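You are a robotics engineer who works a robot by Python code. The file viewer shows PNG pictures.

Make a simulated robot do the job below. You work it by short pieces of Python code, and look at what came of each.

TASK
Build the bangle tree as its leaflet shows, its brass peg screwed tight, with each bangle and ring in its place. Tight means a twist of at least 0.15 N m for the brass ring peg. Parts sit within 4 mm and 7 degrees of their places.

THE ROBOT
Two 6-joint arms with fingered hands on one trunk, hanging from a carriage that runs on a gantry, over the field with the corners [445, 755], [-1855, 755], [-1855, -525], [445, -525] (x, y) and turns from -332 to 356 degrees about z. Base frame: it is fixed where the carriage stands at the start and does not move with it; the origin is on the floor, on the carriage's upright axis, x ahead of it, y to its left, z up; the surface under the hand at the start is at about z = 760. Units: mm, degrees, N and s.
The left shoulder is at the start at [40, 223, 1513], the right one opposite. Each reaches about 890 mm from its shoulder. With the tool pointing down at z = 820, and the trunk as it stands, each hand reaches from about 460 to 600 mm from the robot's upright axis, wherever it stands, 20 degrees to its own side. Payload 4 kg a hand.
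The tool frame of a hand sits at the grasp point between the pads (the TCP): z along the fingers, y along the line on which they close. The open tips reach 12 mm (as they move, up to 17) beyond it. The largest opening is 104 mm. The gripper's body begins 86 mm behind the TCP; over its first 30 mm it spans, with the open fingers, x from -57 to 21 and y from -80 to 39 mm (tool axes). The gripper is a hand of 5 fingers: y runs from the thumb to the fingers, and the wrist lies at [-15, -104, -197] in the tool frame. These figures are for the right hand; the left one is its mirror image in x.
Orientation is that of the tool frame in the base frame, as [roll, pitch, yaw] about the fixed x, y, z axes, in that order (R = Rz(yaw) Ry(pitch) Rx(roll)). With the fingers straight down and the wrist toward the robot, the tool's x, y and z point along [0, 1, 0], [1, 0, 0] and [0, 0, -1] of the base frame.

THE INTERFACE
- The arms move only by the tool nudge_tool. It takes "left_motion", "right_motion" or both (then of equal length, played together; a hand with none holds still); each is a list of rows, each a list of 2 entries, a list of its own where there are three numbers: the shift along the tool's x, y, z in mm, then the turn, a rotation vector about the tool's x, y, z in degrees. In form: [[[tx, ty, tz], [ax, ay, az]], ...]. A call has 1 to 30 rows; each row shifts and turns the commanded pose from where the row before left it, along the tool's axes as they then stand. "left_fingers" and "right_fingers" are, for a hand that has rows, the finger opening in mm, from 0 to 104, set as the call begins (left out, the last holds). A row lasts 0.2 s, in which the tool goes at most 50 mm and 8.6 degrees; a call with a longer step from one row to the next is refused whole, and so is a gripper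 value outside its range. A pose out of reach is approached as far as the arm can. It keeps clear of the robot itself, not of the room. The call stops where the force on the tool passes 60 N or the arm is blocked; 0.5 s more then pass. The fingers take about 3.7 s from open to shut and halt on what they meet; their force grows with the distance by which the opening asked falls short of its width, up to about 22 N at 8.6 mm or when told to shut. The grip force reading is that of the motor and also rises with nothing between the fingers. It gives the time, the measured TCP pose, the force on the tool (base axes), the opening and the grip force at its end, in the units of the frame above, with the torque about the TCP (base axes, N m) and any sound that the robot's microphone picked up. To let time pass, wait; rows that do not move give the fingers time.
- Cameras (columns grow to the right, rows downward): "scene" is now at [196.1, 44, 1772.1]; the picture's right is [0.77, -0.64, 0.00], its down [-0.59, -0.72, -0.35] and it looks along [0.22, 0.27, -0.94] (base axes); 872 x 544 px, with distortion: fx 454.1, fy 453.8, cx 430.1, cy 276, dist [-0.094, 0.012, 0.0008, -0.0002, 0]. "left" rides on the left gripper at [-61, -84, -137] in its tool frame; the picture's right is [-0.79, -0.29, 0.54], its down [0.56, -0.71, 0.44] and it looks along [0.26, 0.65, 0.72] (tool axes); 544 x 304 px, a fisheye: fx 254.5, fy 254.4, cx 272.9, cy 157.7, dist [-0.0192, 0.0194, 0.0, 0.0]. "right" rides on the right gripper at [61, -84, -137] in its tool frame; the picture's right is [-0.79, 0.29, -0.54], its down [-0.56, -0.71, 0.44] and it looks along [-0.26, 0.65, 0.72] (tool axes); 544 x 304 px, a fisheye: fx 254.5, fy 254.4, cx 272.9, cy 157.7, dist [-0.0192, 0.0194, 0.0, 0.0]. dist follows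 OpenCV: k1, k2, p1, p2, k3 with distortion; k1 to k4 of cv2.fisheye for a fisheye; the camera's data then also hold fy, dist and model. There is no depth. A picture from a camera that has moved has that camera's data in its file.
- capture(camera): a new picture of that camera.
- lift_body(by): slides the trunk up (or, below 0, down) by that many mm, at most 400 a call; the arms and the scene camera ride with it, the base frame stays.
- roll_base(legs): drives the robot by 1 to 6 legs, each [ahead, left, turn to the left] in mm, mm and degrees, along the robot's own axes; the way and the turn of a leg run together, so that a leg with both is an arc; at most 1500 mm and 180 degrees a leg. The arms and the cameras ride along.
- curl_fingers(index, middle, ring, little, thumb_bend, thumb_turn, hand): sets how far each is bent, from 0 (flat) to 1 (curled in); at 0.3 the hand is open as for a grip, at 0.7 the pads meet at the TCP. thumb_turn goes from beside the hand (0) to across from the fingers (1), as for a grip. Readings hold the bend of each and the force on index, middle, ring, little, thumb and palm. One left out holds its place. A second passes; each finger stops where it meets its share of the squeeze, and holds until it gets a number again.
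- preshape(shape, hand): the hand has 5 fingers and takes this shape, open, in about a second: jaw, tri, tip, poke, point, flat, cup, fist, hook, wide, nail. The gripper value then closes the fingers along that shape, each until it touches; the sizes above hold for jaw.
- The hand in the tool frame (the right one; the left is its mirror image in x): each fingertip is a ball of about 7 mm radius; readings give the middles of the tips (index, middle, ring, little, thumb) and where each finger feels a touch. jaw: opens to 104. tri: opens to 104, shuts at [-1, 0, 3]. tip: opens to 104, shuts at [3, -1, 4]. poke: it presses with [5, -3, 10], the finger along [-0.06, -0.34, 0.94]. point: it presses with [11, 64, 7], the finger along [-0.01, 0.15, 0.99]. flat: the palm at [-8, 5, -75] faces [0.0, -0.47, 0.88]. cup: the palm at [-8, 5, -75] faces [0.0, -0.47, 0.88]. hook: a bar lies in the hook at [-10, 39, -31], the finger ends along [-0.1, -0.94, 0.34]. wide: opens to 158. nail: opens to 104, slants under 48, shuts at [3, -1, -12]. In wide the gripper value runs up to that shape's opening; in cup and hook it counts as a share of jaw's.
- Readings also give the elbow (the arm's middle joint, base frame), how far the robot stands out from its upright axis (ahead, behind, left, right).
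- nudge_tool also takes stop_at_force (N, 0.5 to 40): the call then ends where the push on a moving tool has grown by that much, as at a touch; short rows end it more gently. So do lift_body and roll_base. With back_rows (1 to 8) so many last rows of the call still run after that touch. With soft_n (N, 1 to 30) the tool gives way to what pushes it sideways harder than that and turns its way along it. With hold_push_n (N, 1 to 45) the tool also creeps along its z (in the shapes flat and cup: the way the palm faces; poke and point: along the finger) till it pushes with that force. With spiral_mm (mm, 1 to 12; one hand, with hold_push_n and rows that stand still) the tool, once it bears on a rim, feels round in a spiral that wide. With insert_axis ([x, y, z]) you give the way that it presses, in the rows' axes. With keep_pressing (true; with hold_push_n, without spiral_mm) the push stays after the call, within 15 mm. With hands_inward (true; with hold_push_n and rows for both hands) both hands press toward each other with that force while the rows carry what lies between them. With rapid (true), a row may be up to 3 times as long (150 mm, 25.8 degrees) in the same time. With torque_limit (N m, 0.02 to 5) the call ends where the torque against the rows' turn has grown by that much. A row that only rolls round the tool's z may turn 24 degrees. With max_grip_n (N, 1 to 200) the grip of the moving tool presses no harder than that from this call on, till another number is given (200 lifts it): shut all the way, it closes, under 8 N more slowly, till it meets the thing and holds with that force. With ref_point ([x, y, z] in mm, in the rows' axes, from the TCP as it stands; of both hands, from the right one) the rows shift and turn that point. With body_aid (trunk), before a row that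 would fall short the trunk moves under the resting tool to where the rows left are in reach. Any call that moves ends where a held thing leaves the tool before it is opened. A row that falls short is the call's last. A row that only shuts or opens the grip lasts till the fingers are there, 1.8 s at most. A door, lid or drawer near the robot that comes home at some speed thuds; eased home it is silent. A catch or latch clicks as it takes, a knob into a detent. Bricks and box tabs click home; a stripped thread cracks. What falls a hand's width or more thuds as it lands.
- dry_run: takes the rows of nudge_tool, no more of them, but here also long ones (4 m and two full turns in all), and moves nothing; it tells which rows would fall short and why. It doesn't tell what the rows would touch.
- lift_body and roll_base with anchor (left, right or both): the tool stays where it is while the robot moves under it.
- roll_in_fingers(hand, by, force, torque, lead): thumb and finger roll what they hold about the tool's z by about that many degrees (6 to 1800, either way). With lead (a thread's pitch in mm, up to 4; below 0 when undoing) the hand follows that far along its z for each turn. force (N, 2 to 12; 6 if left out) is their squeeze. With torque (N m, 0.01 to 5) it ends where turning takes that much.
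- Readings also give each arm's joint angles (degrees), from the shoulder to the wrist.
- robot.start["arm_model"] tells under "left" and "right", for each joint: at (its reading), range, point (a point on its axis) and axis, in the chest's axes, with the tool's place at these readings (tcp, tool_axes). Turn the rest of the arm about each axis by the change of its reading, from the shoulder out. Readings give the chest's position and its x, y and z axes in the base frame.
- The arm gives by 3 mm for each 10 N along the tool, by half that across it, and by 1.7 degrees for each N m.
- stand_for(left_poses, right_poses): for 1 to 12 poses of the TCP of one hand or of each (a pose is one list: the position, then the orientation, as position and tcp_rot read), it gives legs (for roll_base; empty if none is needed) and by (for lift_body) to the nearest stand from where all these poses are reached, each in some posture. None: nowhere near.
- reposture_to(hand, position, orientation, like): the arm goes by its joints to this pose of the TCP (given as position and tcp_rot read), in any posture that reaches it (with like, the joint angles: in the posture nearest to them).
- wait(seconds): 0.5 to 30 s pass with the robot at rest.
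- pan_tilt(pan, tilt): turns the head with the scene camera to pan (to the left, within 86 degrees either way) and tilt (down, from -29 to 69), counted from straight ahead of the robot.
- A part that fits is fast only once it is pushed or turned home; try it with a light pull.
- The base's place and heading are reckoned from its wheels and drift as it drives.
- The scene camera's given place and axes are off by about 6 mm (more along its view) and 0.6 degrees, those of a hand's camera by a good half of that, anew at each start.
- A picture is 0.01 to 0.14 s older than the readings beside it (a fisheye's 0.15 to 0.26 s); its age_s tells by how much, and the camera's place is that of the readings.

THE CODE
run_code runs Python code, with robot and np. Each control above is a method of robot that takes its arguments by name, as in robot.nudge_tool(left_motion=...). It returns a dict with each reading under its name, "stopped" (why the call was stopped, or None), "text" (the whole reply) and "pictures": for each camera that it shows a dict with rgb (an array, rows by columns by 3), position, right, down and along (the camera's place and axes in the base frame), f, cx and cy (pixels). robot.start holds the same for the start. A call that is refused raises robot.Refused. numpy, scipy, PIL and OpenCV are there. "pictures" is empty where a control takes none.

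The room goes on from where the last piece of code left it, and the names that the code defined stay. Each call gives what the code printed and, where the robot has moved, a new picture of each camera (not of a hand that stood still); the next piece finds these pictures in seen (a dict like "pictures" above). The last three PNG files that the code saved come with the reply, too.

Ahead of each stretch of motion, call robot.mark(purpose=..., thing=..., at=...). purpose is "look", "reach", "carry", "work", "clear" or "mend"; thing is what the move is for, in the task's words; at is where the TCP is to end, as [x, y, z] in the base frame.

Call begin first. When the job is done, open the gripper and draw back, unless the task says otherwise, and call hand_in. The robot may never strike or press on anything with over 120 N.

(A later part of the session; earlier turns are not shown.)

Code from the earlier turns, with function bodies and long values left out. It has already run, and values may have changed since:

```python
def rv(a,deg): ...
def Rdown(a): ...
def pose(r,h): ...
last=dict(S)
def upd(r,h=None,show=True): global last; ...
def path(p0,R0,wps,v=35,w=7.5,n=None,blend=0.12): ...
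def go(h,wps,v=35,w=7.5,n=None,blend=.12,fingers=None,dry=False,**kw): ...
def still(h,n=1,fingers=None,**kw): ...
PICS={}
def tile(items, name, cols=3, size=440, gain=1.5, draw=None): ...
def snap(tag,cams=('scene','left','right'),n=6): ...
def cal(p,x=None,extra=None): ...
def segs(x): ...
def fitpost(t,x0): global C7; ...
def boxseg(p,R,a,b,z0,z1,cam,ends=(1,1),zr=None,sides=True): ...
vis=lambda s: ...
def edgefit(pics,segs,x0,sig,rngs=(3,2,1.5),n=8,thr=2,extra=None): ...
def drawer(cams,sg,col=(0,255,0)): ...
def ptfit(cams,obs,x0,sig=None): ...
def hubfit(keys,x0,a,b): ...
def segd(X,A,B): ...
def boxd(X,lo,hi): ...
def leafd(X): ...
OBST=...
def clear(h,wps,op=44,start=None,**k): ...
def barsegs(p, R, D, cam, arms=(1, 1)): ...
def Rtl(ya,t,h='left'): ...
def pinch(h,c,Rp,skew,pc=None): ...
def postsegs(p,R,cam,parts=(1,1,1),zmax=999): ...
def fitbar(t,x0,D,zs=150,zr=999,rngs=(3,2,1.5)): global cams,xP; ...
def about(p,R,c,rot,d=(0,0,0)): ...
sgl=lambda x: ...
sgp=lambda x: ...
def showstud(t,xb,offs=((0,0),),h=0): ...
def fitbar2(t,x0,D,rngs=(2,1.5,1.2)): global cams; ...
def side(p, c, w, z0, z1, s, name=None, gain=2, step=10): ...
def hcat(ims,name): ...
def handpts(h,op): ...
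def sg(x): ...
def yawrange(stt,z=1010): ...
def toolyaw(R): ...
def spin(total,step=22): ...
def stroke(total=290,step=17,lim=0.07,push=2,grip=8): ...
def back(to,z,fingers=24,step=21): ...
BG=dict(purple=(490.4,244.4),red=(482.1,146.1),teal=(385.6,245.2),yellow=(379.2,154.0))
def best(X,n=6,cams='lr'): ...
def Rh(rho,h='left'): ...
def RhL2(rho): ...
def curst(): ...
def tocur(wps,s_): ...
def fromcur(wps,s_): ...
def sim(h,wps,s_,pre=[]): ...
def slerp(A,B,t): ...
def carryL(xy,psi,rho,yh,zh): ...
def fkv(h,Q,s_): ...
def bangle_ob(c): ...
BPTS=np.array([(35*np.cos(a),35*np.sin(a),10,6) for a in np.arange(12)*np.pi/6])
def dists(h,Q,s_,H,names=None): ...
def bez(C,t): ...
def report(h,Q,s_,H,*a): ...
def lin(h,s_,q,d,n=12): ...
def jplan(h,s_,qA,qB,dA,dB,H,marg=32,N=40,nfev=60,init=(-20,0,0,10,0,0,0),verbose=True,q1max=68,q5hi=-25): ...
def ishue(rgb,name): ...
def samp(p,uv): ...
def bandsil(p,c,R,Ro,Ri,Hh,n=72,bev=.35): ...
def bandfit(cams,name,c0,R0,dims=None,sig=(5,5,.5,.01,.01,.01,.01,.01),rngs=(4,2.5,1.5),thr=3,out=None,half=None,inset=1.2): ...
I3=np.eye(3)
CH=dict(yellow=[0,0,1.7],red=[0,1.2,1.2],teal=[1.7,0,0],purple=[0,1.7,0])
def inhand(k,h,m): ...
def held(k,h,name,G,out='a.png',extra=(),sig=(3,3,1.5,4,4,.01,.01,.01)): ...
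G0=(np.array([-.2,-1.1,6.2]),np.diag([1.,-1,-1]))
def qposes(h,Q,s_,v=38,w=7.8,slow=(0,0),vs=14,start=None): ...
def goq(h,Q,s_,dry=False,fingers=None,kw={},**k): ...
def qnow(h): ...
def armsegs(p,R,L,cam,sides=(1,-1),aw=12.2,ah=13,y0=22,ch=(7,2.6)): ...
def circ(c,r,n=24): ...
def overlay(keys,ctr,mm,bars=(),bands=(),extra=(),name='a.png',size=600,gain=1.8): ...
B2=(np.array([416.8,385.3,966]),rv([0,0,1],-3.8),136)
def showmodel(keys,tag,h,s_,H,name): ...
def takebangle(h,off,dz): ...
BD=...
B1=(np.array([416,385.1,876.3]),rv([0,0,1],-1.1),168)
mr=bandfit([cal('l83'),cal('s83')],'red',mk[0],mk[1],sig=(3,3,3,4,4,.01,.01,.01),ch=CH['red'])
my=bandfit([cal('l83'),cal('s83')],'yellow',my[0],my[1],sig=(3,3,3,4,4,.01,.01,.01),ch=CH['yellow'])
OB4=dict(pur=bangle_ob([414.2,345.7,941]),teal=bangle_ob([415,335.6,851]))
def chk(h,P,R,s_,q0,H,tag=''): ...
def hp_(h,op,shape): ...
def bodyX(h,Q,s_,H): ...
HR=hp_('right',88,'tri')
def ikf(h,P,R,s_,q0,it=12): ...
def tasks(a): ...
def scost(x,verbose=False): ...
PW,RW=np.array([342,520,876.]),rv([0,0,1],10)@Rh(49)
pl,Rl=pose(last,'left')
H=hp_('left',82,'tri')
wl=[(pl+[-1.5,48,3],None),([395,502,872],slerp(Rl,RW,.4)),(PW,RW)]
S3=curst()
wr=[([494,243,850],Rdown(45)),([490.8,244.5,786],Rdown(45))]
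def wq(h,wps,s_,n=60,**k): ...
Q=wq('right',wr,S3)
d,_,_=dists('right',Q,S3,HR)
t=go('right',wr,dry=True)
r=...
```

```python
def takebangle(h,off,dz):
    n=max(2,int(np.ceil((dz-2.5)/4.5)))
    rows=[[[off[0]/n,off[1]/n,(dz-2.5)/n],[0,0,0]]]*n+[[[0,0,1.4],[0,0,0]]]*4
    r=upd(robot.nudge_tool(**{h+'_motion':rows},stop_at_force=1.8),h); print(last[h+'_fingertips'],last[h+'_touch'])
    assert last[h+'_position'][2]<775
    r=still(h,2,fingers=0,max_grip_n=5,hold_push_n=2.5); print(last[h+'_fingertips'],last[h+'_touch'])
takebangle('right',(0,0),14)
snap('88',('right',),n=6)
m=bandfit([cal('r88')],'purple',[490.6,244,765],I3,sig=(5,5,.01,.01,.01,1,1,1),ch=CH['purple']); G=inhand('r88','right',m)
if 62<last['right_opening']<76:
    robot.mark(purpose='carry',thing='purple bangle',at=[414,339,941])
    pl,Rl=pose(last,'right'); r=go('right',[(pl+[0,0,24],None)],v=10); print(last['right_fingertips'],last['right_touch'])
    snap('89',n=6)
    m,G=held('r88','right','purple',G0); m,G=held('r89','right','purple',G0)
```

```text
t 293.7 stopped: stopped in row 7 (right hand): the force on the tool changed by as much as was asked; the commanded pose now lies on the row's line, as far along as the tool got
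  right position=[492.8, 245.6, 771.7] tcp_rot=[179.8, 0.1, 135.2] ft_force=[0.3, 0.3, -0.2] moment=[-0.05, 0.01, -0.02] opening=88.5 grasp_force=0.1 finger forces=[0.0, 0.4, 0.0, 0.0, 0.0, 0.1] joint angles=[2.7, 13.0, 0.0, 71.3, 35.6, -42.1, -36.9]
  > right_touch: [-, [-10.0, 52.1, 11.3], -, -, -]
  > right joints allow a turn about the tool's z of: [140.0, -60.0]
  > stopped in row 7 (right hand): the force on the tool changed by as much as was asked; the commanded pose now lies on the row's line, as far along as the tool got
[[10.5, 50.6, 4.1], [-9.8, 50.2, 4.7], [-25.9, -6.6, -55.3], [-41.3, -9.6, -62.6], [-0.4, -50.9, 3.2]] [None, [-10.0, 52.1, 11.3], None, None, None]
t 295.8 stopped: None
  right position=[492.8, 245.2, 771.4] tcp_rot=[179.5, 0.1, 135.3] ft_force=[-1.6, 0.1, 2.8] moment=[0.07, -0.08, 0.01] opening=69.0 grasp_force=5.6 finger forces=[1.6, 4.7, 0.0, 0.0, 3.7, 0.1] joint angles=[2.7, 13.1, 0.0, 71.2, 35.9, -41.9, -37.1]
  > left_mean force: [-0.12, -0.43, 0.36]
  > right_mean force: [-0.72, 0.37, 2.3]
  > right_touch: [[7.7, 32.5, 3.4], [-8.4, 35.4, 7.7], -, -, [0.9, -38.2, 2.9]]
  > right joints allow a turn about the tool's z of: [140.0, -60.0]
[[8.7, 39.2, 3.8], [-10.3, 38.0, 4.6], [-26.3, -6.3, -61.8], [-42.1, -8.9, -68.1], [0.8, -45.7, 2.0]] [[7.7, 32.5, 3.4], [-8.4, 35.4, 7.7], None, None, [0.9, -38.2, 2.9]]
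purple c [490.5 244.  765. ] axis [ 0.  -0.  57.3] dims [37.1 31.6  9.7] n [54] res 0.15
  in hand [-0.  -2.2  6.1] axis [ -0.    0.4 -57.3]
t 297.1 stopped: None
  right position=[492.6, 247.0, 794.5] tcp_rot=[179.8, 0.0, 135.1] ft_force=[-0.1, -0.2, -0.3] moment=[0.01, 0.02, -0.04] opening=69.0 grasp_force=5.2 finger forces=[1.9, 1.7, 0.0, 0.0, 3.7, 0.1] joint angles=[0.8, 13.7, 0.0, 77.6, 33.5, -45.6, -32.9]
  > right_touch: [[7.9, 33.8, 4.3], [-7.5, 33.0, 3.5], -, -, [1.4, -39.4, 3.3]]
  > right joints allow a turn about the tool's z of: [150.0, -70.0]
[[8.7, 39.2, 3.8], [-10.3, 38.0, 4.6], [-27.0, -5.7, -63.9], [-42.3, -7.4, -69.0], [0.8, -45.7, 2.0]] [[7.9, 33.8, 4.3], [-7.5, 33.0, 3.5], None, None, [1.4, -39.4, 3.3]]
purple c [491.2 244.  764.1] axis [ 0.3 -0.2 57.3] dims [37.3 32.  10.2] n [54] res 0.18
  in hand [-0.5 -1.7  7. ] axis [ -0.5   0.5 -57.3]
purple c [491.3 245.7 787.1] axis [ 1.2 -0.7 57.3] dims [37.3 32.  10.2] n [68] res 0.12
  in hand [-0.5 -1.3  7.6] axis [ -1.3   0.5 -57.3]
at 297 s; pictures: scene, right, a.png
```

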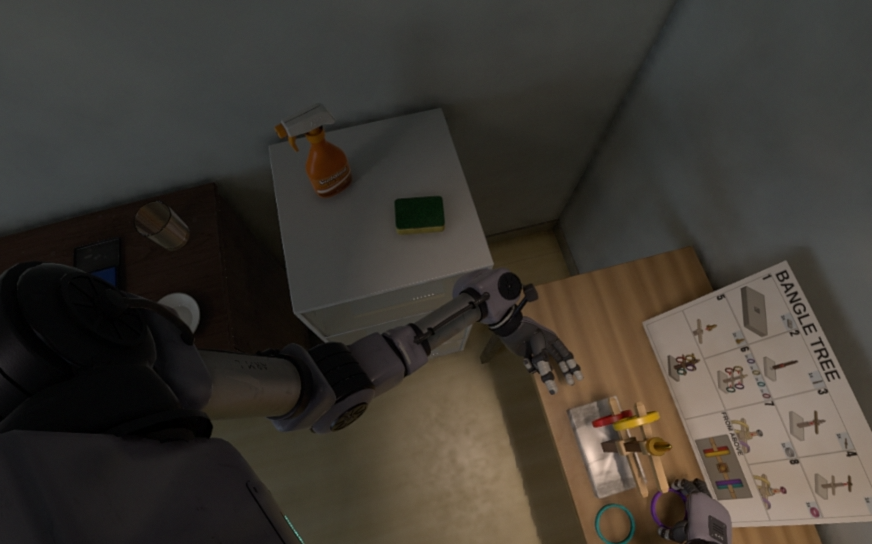

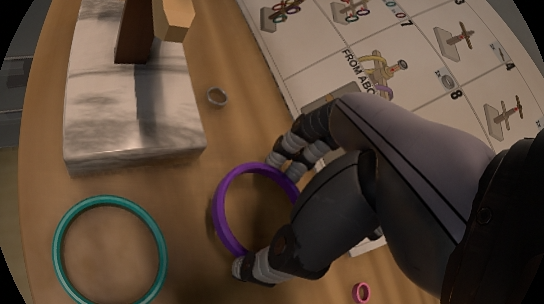

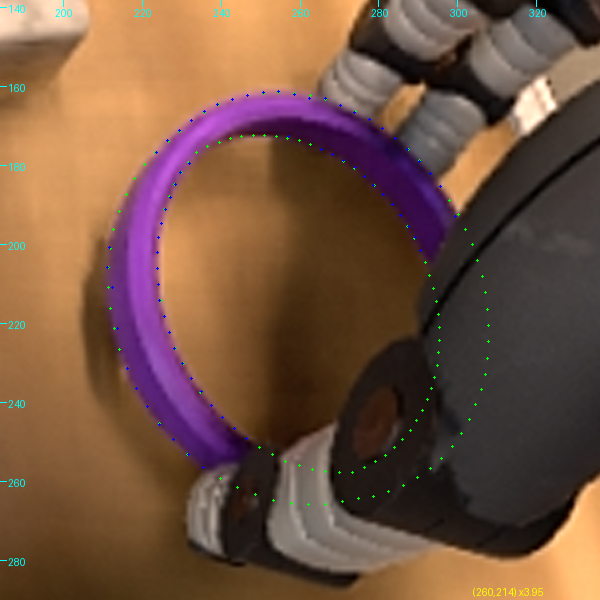

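```python
GP=np.array([-.3,-1.7,6.9]); RP=rv([0,0,1],-2)@Rh(47,'right'); CP=np.array([414.2,345.8,941])
HRb=np.r_[hp_('right',70,'tri'),BPTS]
pP=CP+[0,-2,7]-RP@GP
qB,e=ikf('right',pP,RP,S3,[-18,21,0,102,75,-37,65]); print(pP,qB,e)
QP=jplan('right',S3,qnow('right'),qB,[-3,-1,12],RP@[0,0,-46]+[0,0,8],HRb,marg=32,init=(0,0,0,0,0,0,0),q5hi=-30)
report('right',QP[25:140],S3,HRb)
goq('right',QP,S3,dry=True,slow=(0,45),vs=17)
```

```text
[415.3 336.9 947. ] [-19.7  19.5   0.  105.   70.1 -36.1  70.2] 0.005984503929306488
  579 len 242.0 qmin [-24.  14.   0.  78.  33. -48. -33.] qmax [  1.  32.   0. 106.  82. -31.  70.]
    {'post': (23, 171, 38), 'table': (22, 0, 37), 'base': (21, 1, 29), 'bar1': (16, 171, 16), 'bar2': (3, 171, 38), 'peg': (31, 171, 38), 'hubs': (23, 171, 38)}
    [[493, 247, 794], [487, 245, 816], [481, 244, 837], [473, 245, 861], [462, 248, 884], [450, 254, 905], [437, 262, 924], [424, 273, 943], [415, 284, 954], [415, 337, 947]]
  len 148.0 qmin [-23.  16.   0.  85.  35. -48. -24.] qmax [ -3.  32.   0. 105.  78. -31.  58.]
    {'table': (48, 0, 35), 'base': (35, 0, 29), 'bar1': (32, 47, 39), 'bar2': (25, 109, 39)}
    [[486, 244, 822], [482, 244, 836], [477, 245, 851], [471, 246, 866], [464, 248, 880], [457, 250, 894], [449, 254, 907], [441, 260, 919], [432, 266, 931], [424, 273, 943]]
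21 every row is in reach
right fingertips at the last pose, as now bent (base frame): [[448.0, 339.0, 924.0], [433.0, 339.0, 912.0], [389.0, 273.0, 933.0], [376.0, 268.0, 924.0], [385.0, 340.0, 980.0]]
at 297 s; pictures: scene
```

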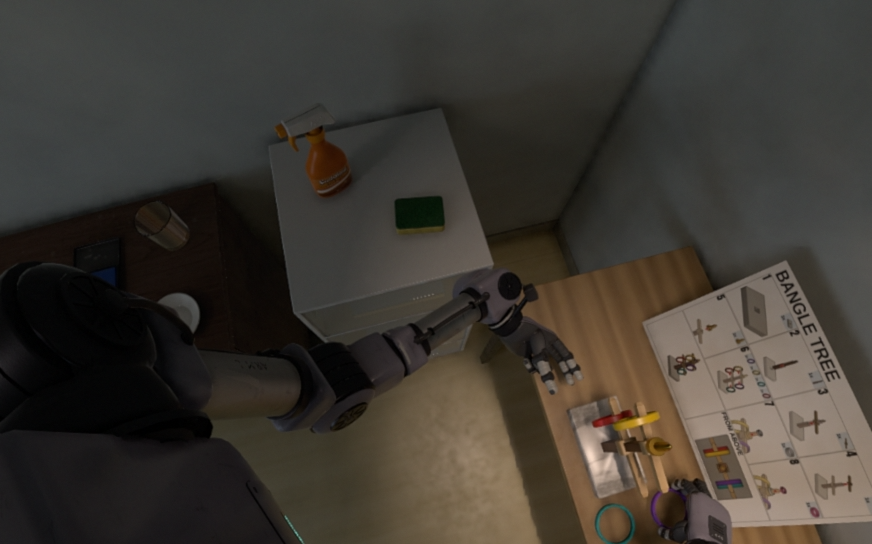

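```python
r=goq('right',QP,S3,slow=(0,45),vs=17)
print(last['right_fingertips'],last['right_touch'])
snap('90',n=6)
p,R=PICS['r90']['hp']['right']; mk=(p+R@GP,R@G0[1],*BD); print(mk[0],mk[1][:,2]*57.3)
m=bandfit([cal('r90'),cal('s90'),cal('l90')],'purple',mk[0],mk[1],sig=(3,3,3,4,4,.01,.01,.01),ch=CH['purple'],out='b.png'); inhand('r90','right',m)
PEG=circ([416.8,385.3,989],13.5)+circ([416.8,385.3,977],13.5)
overlay(['r90','s90','l90'],np.array([415,360,955.]),70,[B2],[mk],PEG)
```

```text
t 301.7 stopped: None
  right position=[414.6, 337.0, 946.4] tcp_rot=[-90.4, -43.1, -1.8] ft_force=[0.5, 1.3, 0.2] moment=[-0.02, 0.0, -0.02] opening=67.0 grasp_force=4.3 finger forces=[2.1, 1.9, 0.0, 0.1, 3.8, 0.0] joint angles=[-19.5, 19.2, 0.0, 104.9, 69.4, -36.1, 70.3]
  > right_touch: [[8.5, 33.1, 3.7], [-8.2, 32.8, 3.9], -, -, [0.1, -39.2, 3.1]]
  > right joints allow a turn about the tool's z of: [130.0, -20.0]
[[8.7, 39.2, 3.8], [-10.3, 38.0, 4.6], [-27.3, -5.0, -63.8], [-43.2, -8.0, -69.4], [0.2, -44.7, 3.4]] [[8.5, 33.1, 3.7], [-8.2, 32.8, 3.9], None, None, [0.1, -39.2, 3.1]]
[413.4 344.3 947. ] [ -2.1 -57.3   0.3]
purple c [412.5 342.6 948.4] axis [ -3.8 -57.2  -1.4] dims [37.3 32.  10.2] n [52, 28, 34] res 0.32
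  in hand [ 0.  -3.3  5.2] axis [ -2.4   0.  -57.2]
at 302 s; pictures: scene, right, b.png, a.png
```

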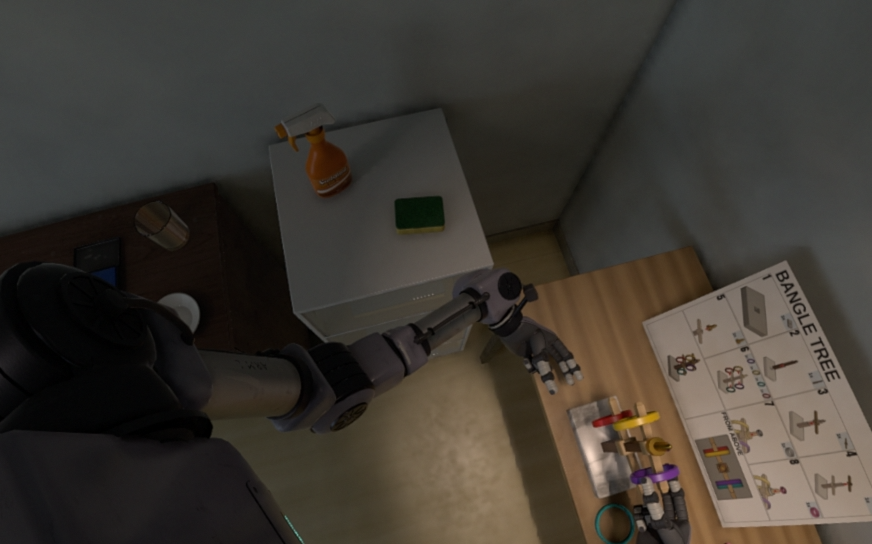

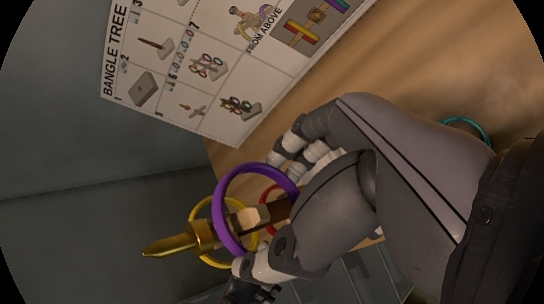

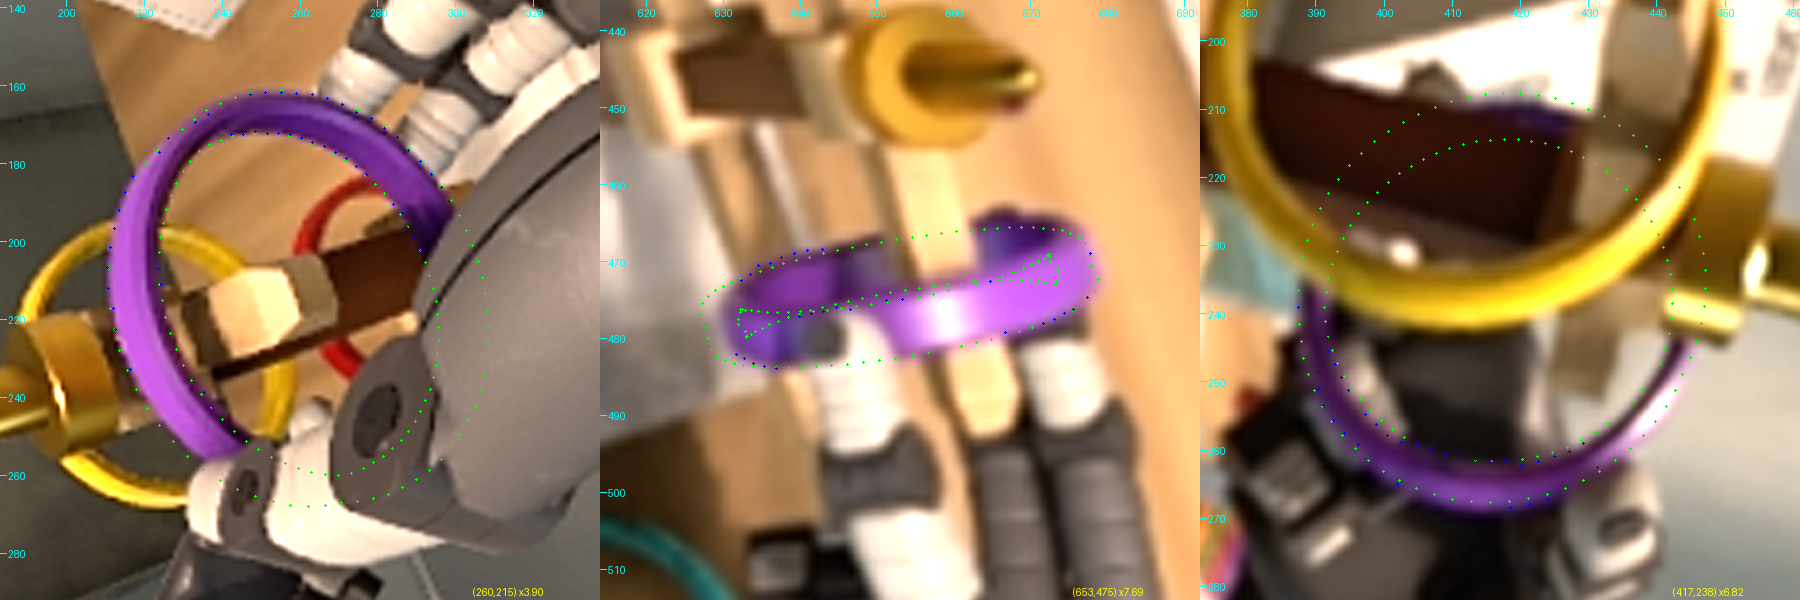

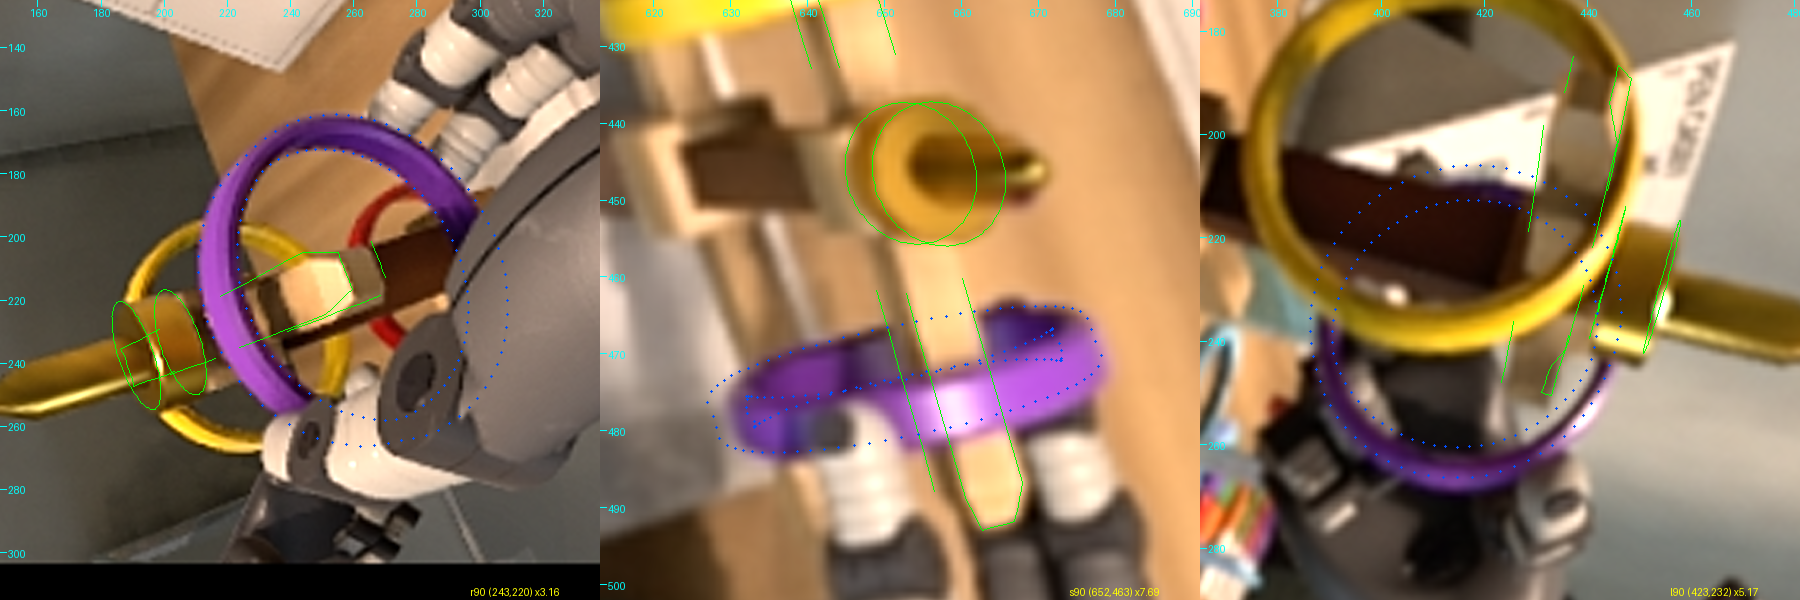

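```python
pl,Rl=pose(last,'right')
r=go('right',[(pl+[.7,2.2,-3.5],None),(pl+[.9,2.7,-7.2],None)],v=3.5)
print(last['right_fingertips'],last['right_touch'])
snap('91',n=6)
p,R=PICS['r91']['hp']['right']; mk=(p+R@GP,R@G0[1],*BD); print(mk[0],mk[1][:,2]*57.3)
m=bandfit([cal('r91'),cal('s91'),cal('l91')],'purple',mk[0],mk[1],sig=(3,3,3,4,4,.01,.01,.01),ch=CH['purple']); inhand('r91','right',m)
overlay(['r91','s91','l91'],np.array([415,360,955.]),70,[B2],[(CP,mk[1],*BD)],PEG)
```

```text
t 302.9 stopped: None
  right position=[415.1, 338.4, 939.4] tcp_rot=[-90.4, -43.2, -1.8] ft_force=[-0.3, -0.3, 2.2] moment=[0.03, 0.01, -0.01] opening=69.6 grasp_force=5.2 finger forces=[2.1, 1.8, 0.1, 0.0, 4.3, 0.0] joint angles=[-18.9, 18.6, 0.0, 103.4, 70.3, -36.0, 68.6]
  > right_touch: [[9.7, 32.8, 3.8], [-8.0, 32.6, 3.9], -, -, [1.1, -38.9, 2.6]]
  > right joints allow a turn about the tool's z of: [130.0, -20.0]
[[8.7, 39.2, 3.8], [-10.3, 38.0, 4.6], [-27.3, -5.0, -63.8], [-43.2, -8.0, -69.4], [1.4, -45.0, 3.5]] [[9.7, 32.8, 3.8], [-8.0, 32.6, 3.9], None, None, [1.1, -38.9, 2.6]]
[414.  345.9 940.2] [ -2.1 -57.3   0.2]
purple c [413.8 344.7 940.8] axis [ -2.  -57.2  -2. ] dims [37.3 32.  10.2] n [54, 32, 37] res 0.29
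  in hand [-0.  -2.3  5.7] axis [ -1.4   1.7 -57.3]
at 303 s; pictures: scene, right, a.png
```

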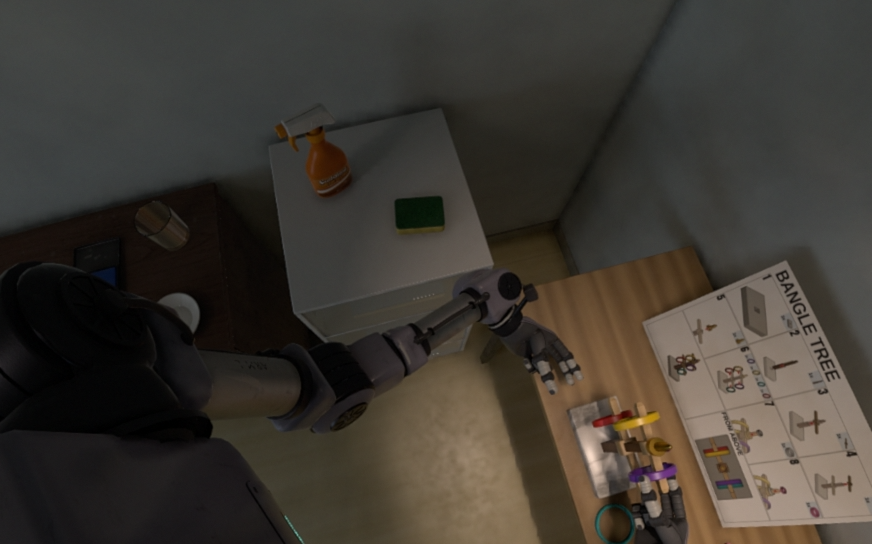

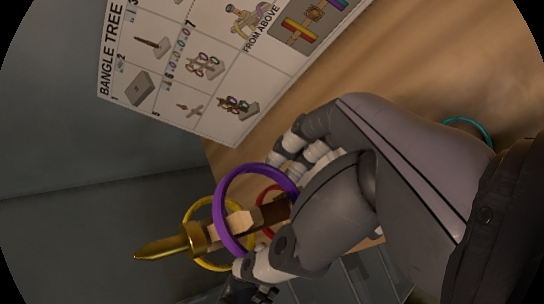

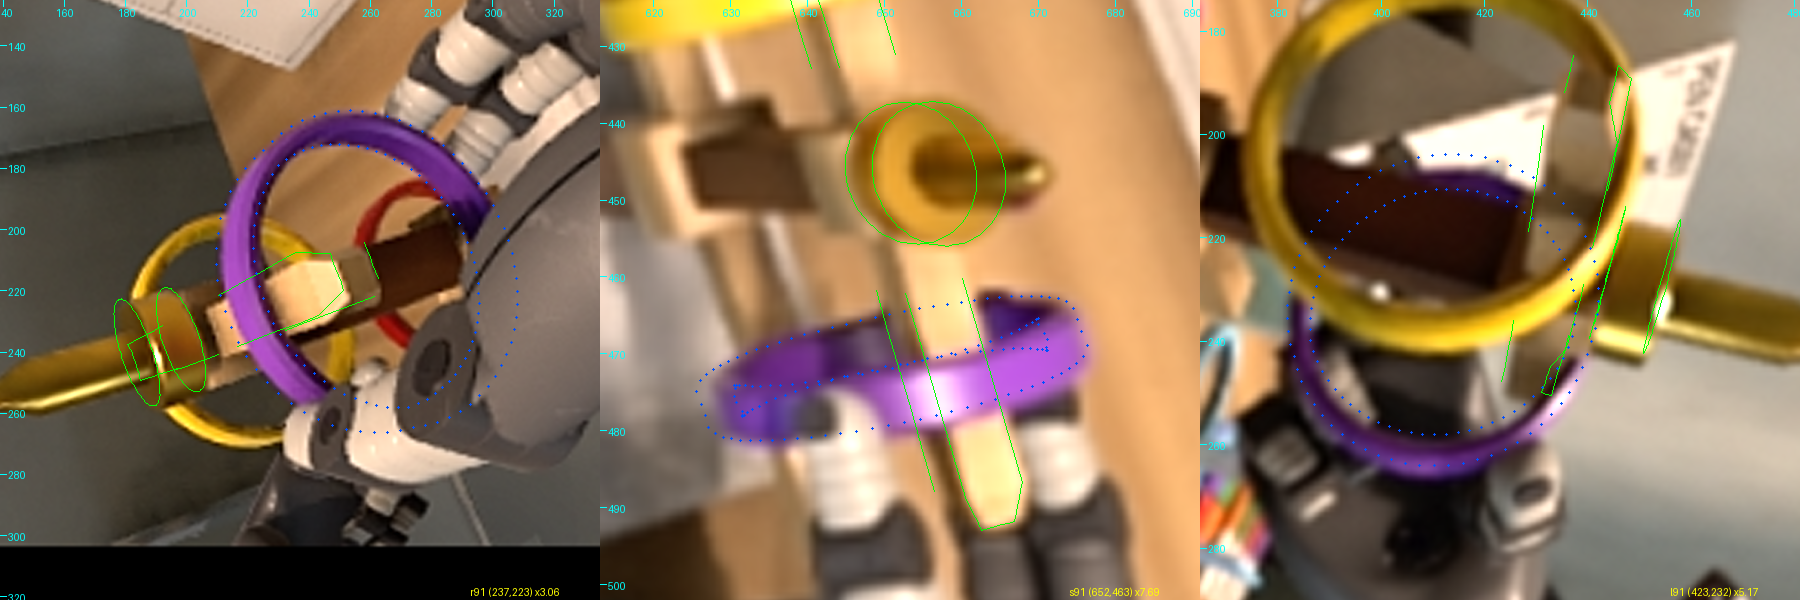

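```python
robot.mark(purpose='clear',thing='purple bangle',at=[413,285,940])
r=still('right',2,fingers=87); print(last['right_fingertips'])
snap('92',n=6)
mp=bandfit([cal('r92'),cal('s92'),cal('l92')],'purple',mk[0],mk[1],sig=(3,3,3,4,4,.01,.01,.01),ch=CH['purple']); inhand('r92','right',mp)
overlay(['r92','s92','l92'],np.array([415,360,955.]),70,[B2],[(CP,mk[1],*BD)],PEG)
OBST['pur']=OB4['pur']
for k in ('r87','r89'): m=bandfit([cal(k)],'teal',[386.3,245.5,765],I3,sig=(5,5,.01,.01,.01,1,1,1),ch=CH['teal'])
qT,e=ikf('right',np.array([386.2,245.4,784]),Rdown(15),S3,[-16,1,0,84,-10,-32,17]); print(qT,e)
QT=jplan('right',S3,qnow('right'),qT,[-1,-42,1],[0,-1,14],HR,marg=30,init=(0,0,0,0,0,0,0),q5hi=-30)
report('right',QT[30:150],S3,HR)
goq('right',QT,S3,dry=True,slow=(25,15),vs=20)
```

```text
t 304.4 stopped: None
  right position=[415.1, 338.4, 939.3] tcp_rot=[-90.4, -43.2, -1.8] ft_force=[-0.3, -0.4, 0.6] moment=[-0.01, 0.0, -0.01] opening=87.5 grasp_force=0.0 finger forces=[0.0, 0.0, 0.0, 0.0, 0.0, 0.0] joint angles=[-18.9, 18.6, 0.0, 103.4, 70.3, -36.1, 68.6]
  > left_mean force: [-0.16, 0.03, -0.02]
  > right_mean force: [0.09, -0.08, 0.3]
  > right joints allow a turn about the tool's z of: [130.0, -20.0]
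[[10.6, 49.7, 4.0], [-9.9, 51.3, 4.5], [-26.2, -6.7, -56.3], [-42.0, -10.3, -62.1], [-0.1, -51.1, 3.1]]
purple c [411.4 345.1 940.6] axis [ -2.6 -57.2  -1.4] dims [37.3 32.  10.2] n [53, 29, 39] res 0.31
  in hand [-1.6 -3.7  5.9] axis [ -1.5   0.9 -57.3]
teal c [386.6 245.  765. ] axis [-0.  -0.  57.3] dims [37.8 32.   4.9] n [86] res 0.13
teal c [386.6 245.6 765. ] axis [ 0.  -0.  57.3] dims [37.4 31.8  9. ] n [68] res 0.12
[-17.1   0.6   0.   88.5  -9.6 -35.3  16.3] 0.002060911537530483
  483 len 216.0 qmin [-24.   1.   0.  89. -10. -39.  16.] qmax [-17.  28.   0. 105.  82. -31.  69.]
    {'post': (31, 0, 5), 'table': (12, 171, 5), 'base': (25, 171, 1), 'bar1': (14, 0, 15), 'bar2': (18, 6, 18), 'peg': (41, 0, 18), 'hubs': (27, 0, 5), 'pur': (3, 0, 18)}
    [[415, 338, 939], [414, 289, 939], [412, 279, 925], [410, 271, 906], [406, 264, 886], [401, 258, 865], [396, 252, 844], [391, 247, 824], [387, 244, 806], [386, 245, 784]]
  len 132.0 qmin [-24.   2.   0.  95.  -6. -39.  17.] qmax [-19.  28.   0. 105.  75. -31.  60.]
    {'table': (37, 119, 5), 'base': (33, 119, 0), 'bar1': (26, 0, 5), 'bar2': (35, 0, 18), 'pur': (43, 0, 18)}
    [[413, 283, 932], [412, 277, 920], [410, 271, 907], [408, 266, 894], [405, 262, 879], [401, 258, 865], [398, 254, 851], [394, 250, 837], [391, 247, 824], [388, 245, 811]]
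18 every row is in reach
right fingertips at the last pose, as now bent (base frame): [[432.0, 269.0, 780.0], [438.0, 250.0, 780.0], [386.0, 219.0, 840.0], [388.0, 203.0, 846.0], [336.0, 233.0, 781.0]]
at 304 s; pictures: scene, right, a.png
```

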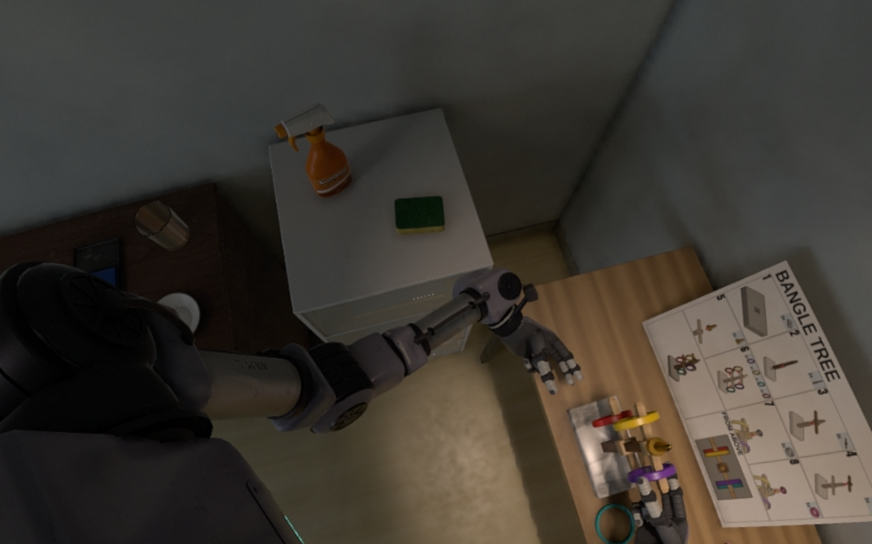

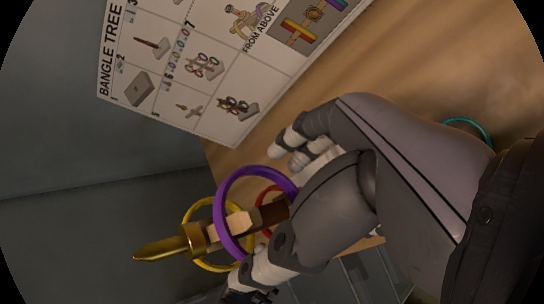

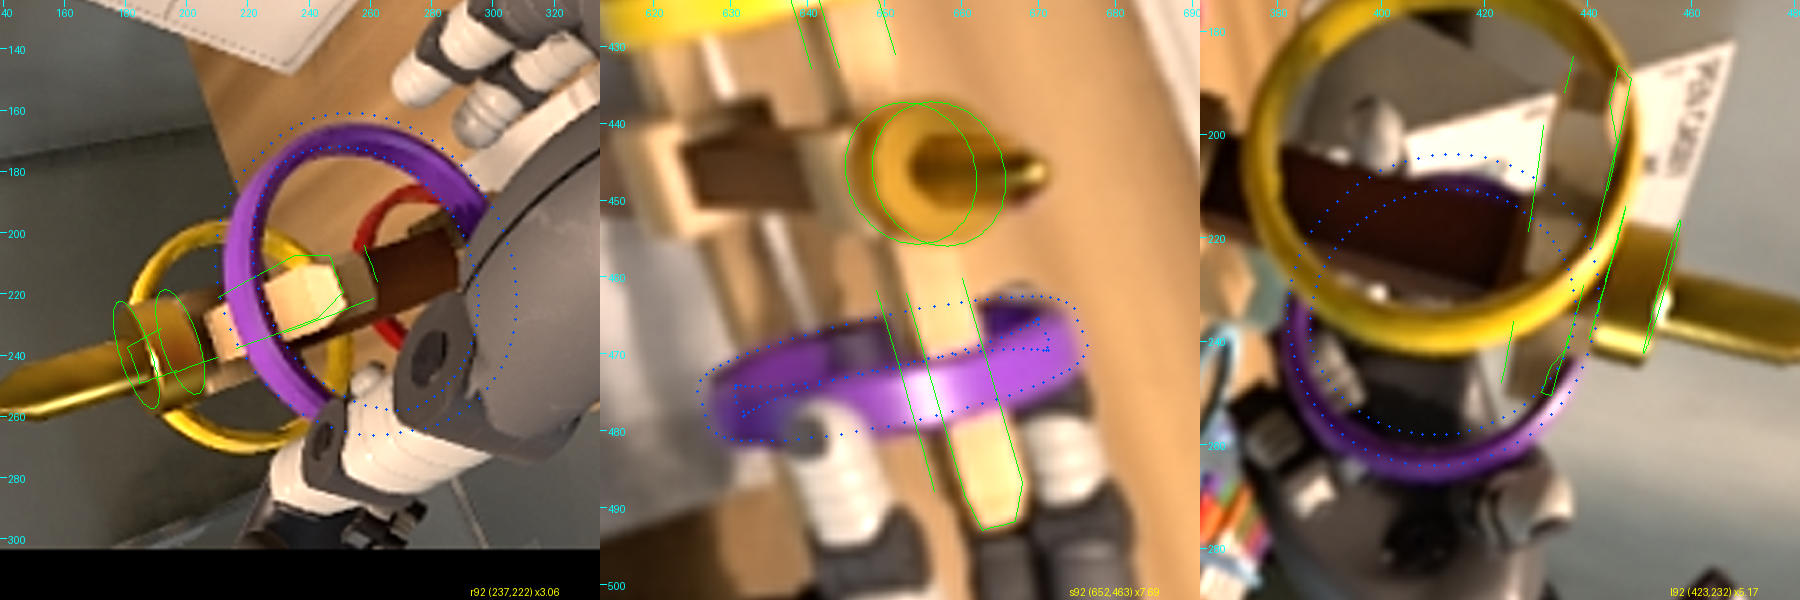

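```python
robot.mark(purpose='reach',thing='teal bangle',at=[386,245,772])
r=goq('right',QT,S3,slow=(25,15),vs=20,fingers=91)
snap('93',n=6)
m=bandfit([cal('r93')],'teal',[386.3,245.5,765],I3,sig=(5,5,.01,.01,.01,.3,.3,.3),ch=CH['teal'],out='b.png'); G=inhand('r93','right',m); print(last['right_fingertips'])
overlay(['s93','l93'],np.array([415,375,945.]),90,[B2],[(CP,mk[1],*BD)],PEG,size=800)
```

```text
t 308.5 stopped: None
  right position=[384.7, 246.4, 784.0] tcp_rot=[-179.8, -0.2, 105.2] ft_force=[0.1, -0.6, 0.2] moment=[-0.04, 0.01, 0.03] opening=91.6 grasp_force=0.1 finger forces=[0.0, 0.0, 0.1, 0.0, 0.1, 0.1] joint angles=[-17.0, 0.7, 0.0, 88.8, -8.8, -35.8, 15.5]
  > right joints allow a turn about the tool's z of: [160.0, -180.0]
teal c [385.6 246.2 765. ] axis [ 0.  -0.  57.3] dims [36.6 31.3  9.8] n [66] res 0.26
  in hand [-0.3  1.1 19.1] axis [  0.2  -0.2 -57.3]
[[9.7, 52.0, 3.1], [-10.5, 53.1, 3.7], [-26.2, -6.7, -56.3], [-42.0, -10.3, -62.1], [0.4, -53.9, 3.3]]
at 308 s; pictures: scene, right, b.png, a.png
```

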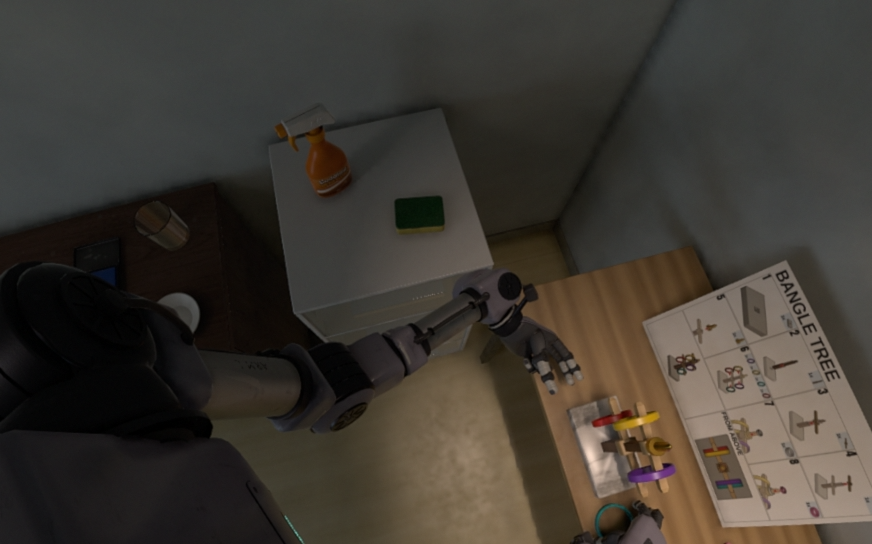

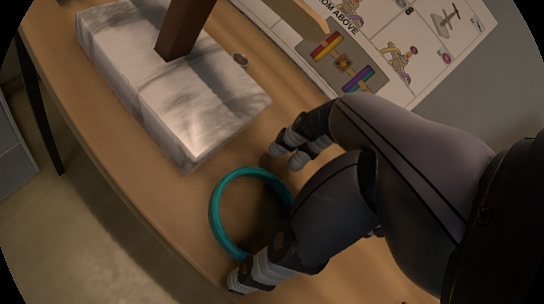

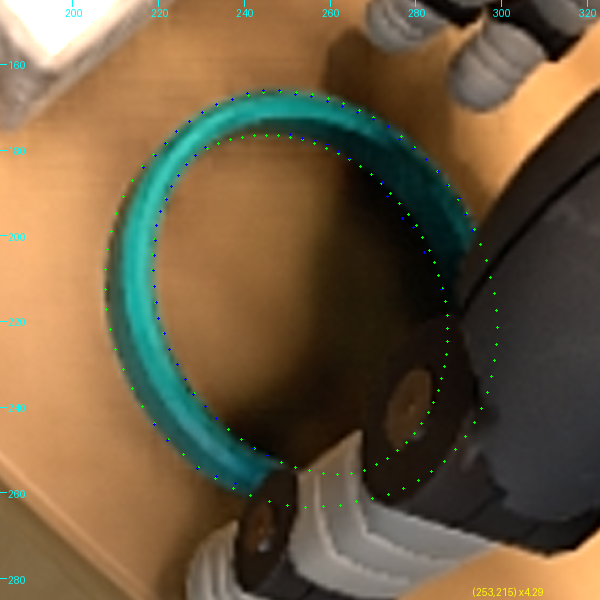

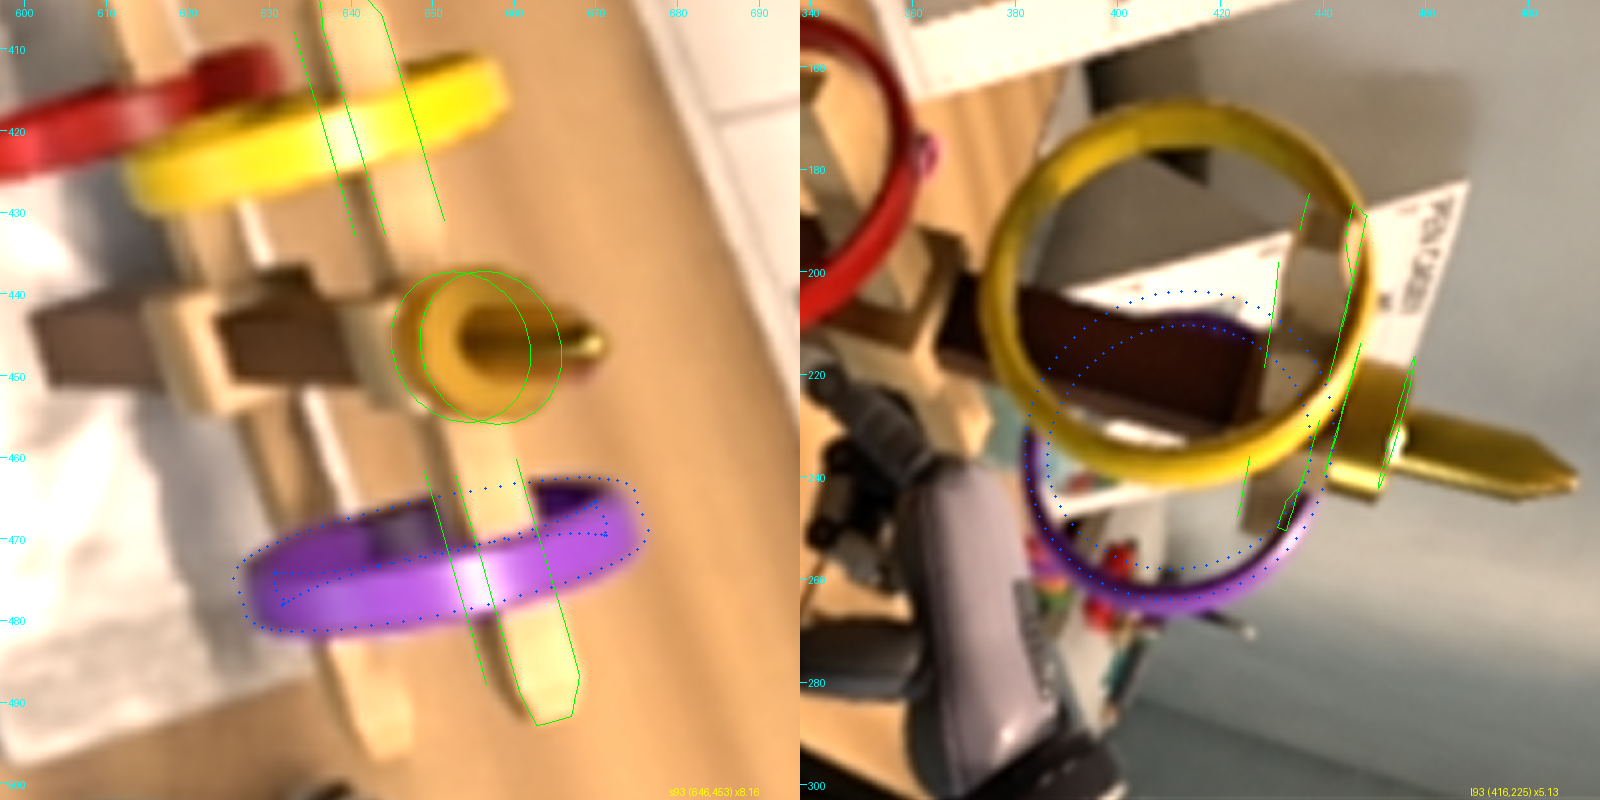

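```python
takebangle('right',(0,1.2),12.5)
snap('94',('right',),n=6)
m=bandfit([cal('r94')],'teal',[386,246,765],I3,sig=(5,5,.01,.01,.01,.3,.3,.3),ch=(1,1,1)); G=inhand('r94','right',m)
if 62<last['right_opening']<76:
    robot.mark(purpose='carry',thing='teal bangle',at=[415,329,851])
    pl,Rl=pose(last,'right'); r=go('right',[(pl+[0,0,24],None)],v=10); print(last['right_fingertips'],last['right_touch'])
    snap('95',n=6); CH['teal']=(1.4,.8,.8)
    m,G=held('r94','right','teal',G0); m,G=held('r95','right','teal',G0)
    tile([('r89',260,214,60),('r94',260,214,60),('r95',260,214,60)],'b.png',3,600,2.5)
```

```text
t 310.2 stopped: stopped in row 6 (right hand): the force on the tool changed by as much as was asked; the commanded pose now lies on the row's line, as far along as the tool got
  right position=[387.2, 246.7, 772.0] tcp_rot=[-179.9, -0.3, 105.2] ft_force=[0.0, 0.4, 0.8] moment=[-0.04, 0.0, 0.01] opening=91.5 grasp_force=0.1 finger forces=[0.0, 0.8, 0.1, 0.0, 0.0, 0.2] joint angles=[-15.8, 0.8, 0.0, 85.2, -9.1, -33.4, 16.2]
  > right_touch: [-, [-11.7, 53.6, 11.4], -, -, -]
  > right joints allow a turn about the tool's z of: [160.0, -180.0]
  > stopped in row 6 (right hand): the force on the tool changed by as much as was asked; the commanded pose now lies on the row's line, as far along as the tool got
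[[9.7, 52.0, 3.1], [-9.5, 52.2, 3.8], [-26.2, -6.7, -56.3], [-42.0, -10.3, -62.1], [0.4, -53.9, 3.3]] [None, [-11.7, 53.6, 11.4], None, None, None]
t 312.3 stopped: None
  right position=[387.6, 246.8, 771.7] tcp_rot=[-180.0, -0.3, 105.2] ft_force=[-0.5, -0.4, 3.0] moment=[-0.02, -0.14, 0.0] opening=66.9 grasp_force=5.3 finger forces=[2.7, 4.9, 0.0, 0.1, 4.9, 0.0] joint angles=[-15.8, 0.8, 0.0, 85.0, -9.3, -33.1, 16.4]
  > left_mean force: [0.18, -0.21, -0.08]
  > right_mean force: [-0.01, -0.23, 2.94]
  > right_touch: [[7.0, 34.2, 3.5], [-10.4, 37.3, 7.8], -, -, [-0.6, -38.1, 2.4]]
  > right joints allow a turn about the tool's z of: [160.0, -180.0]
[[9.4, 38.8, 3.8], [-10.1, 39.3, 4.2], [-25.9, -6.3, -62.4], [-41.6, -9.8, -67.0], [-0.1, -44.4, 2.9]] [[7.0, 34.2, 3.5], [-10.4, 37.3, 7.8], None, None, [-0.6, -38.1, 2.4]]
teal c [386.  245.1 765. ] axis [ 0.  -0.  57.3] dims [36.9 31.6 10. ] n [62] res 0.11
  in hand [-1.1 -1.4  6.1] axis [  0.3  -0.1 -57.3]
t 313.5 stopped: None
  right position=[387.2, 247.3, 795.8] tcp_rot=[-179.8, -0.3, 105.1] ft_force=[0.0, -0.1, 0.5] moment=[0.04, -0.04, -0.02] opening=67.0 grasp_force=5.3 finger forces=[2.8, 2.1, 0.0, 0.0, 4.8, 0.0] joint angles=[-17.3, 0.8, 0.0, 91.1, -8.2, -37.8, 15.1]
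  > right_touch: [[6.8, 33.9, 4.1], [-10.5, 34.3, 4.5], -, -, [-1.5, -38.2, 2.3]]
  > right joints allow a turn about the tool's z of: [160.0, -180.0]
[[9.4, 38.8, 3.8], [-10.1, 40.4, 4.7], [-26.9, -5.4, -64.2], [-42.8, -7.9, -69.1], [-0.1, -44.4, 2.9]] [[6.8, 33.9, 4.1], [-10.5, 34.3, 4.5], None, None, [-1.5, -38.2, 2.3]]
teal c [387.3 244.6 763.1] axis [-0.1 -0.2 57.3] dims [37.3 32.  10.2] n [64] res 0.17
  in hand [-1.9 -0.4  8. ] axis [  0.1  -0.2 -57.3]
teal c [386.7 244.9 786.4] axis [-0.2 -1.  57.3] dims [37.3 32.  10.2] n [71] res 0.22
  in hand [-2.  -0.4  8.4] axis [ -0.6  -0.7 -57.3]
at 314 s; pictures: scene, right, a.png, b.png
```

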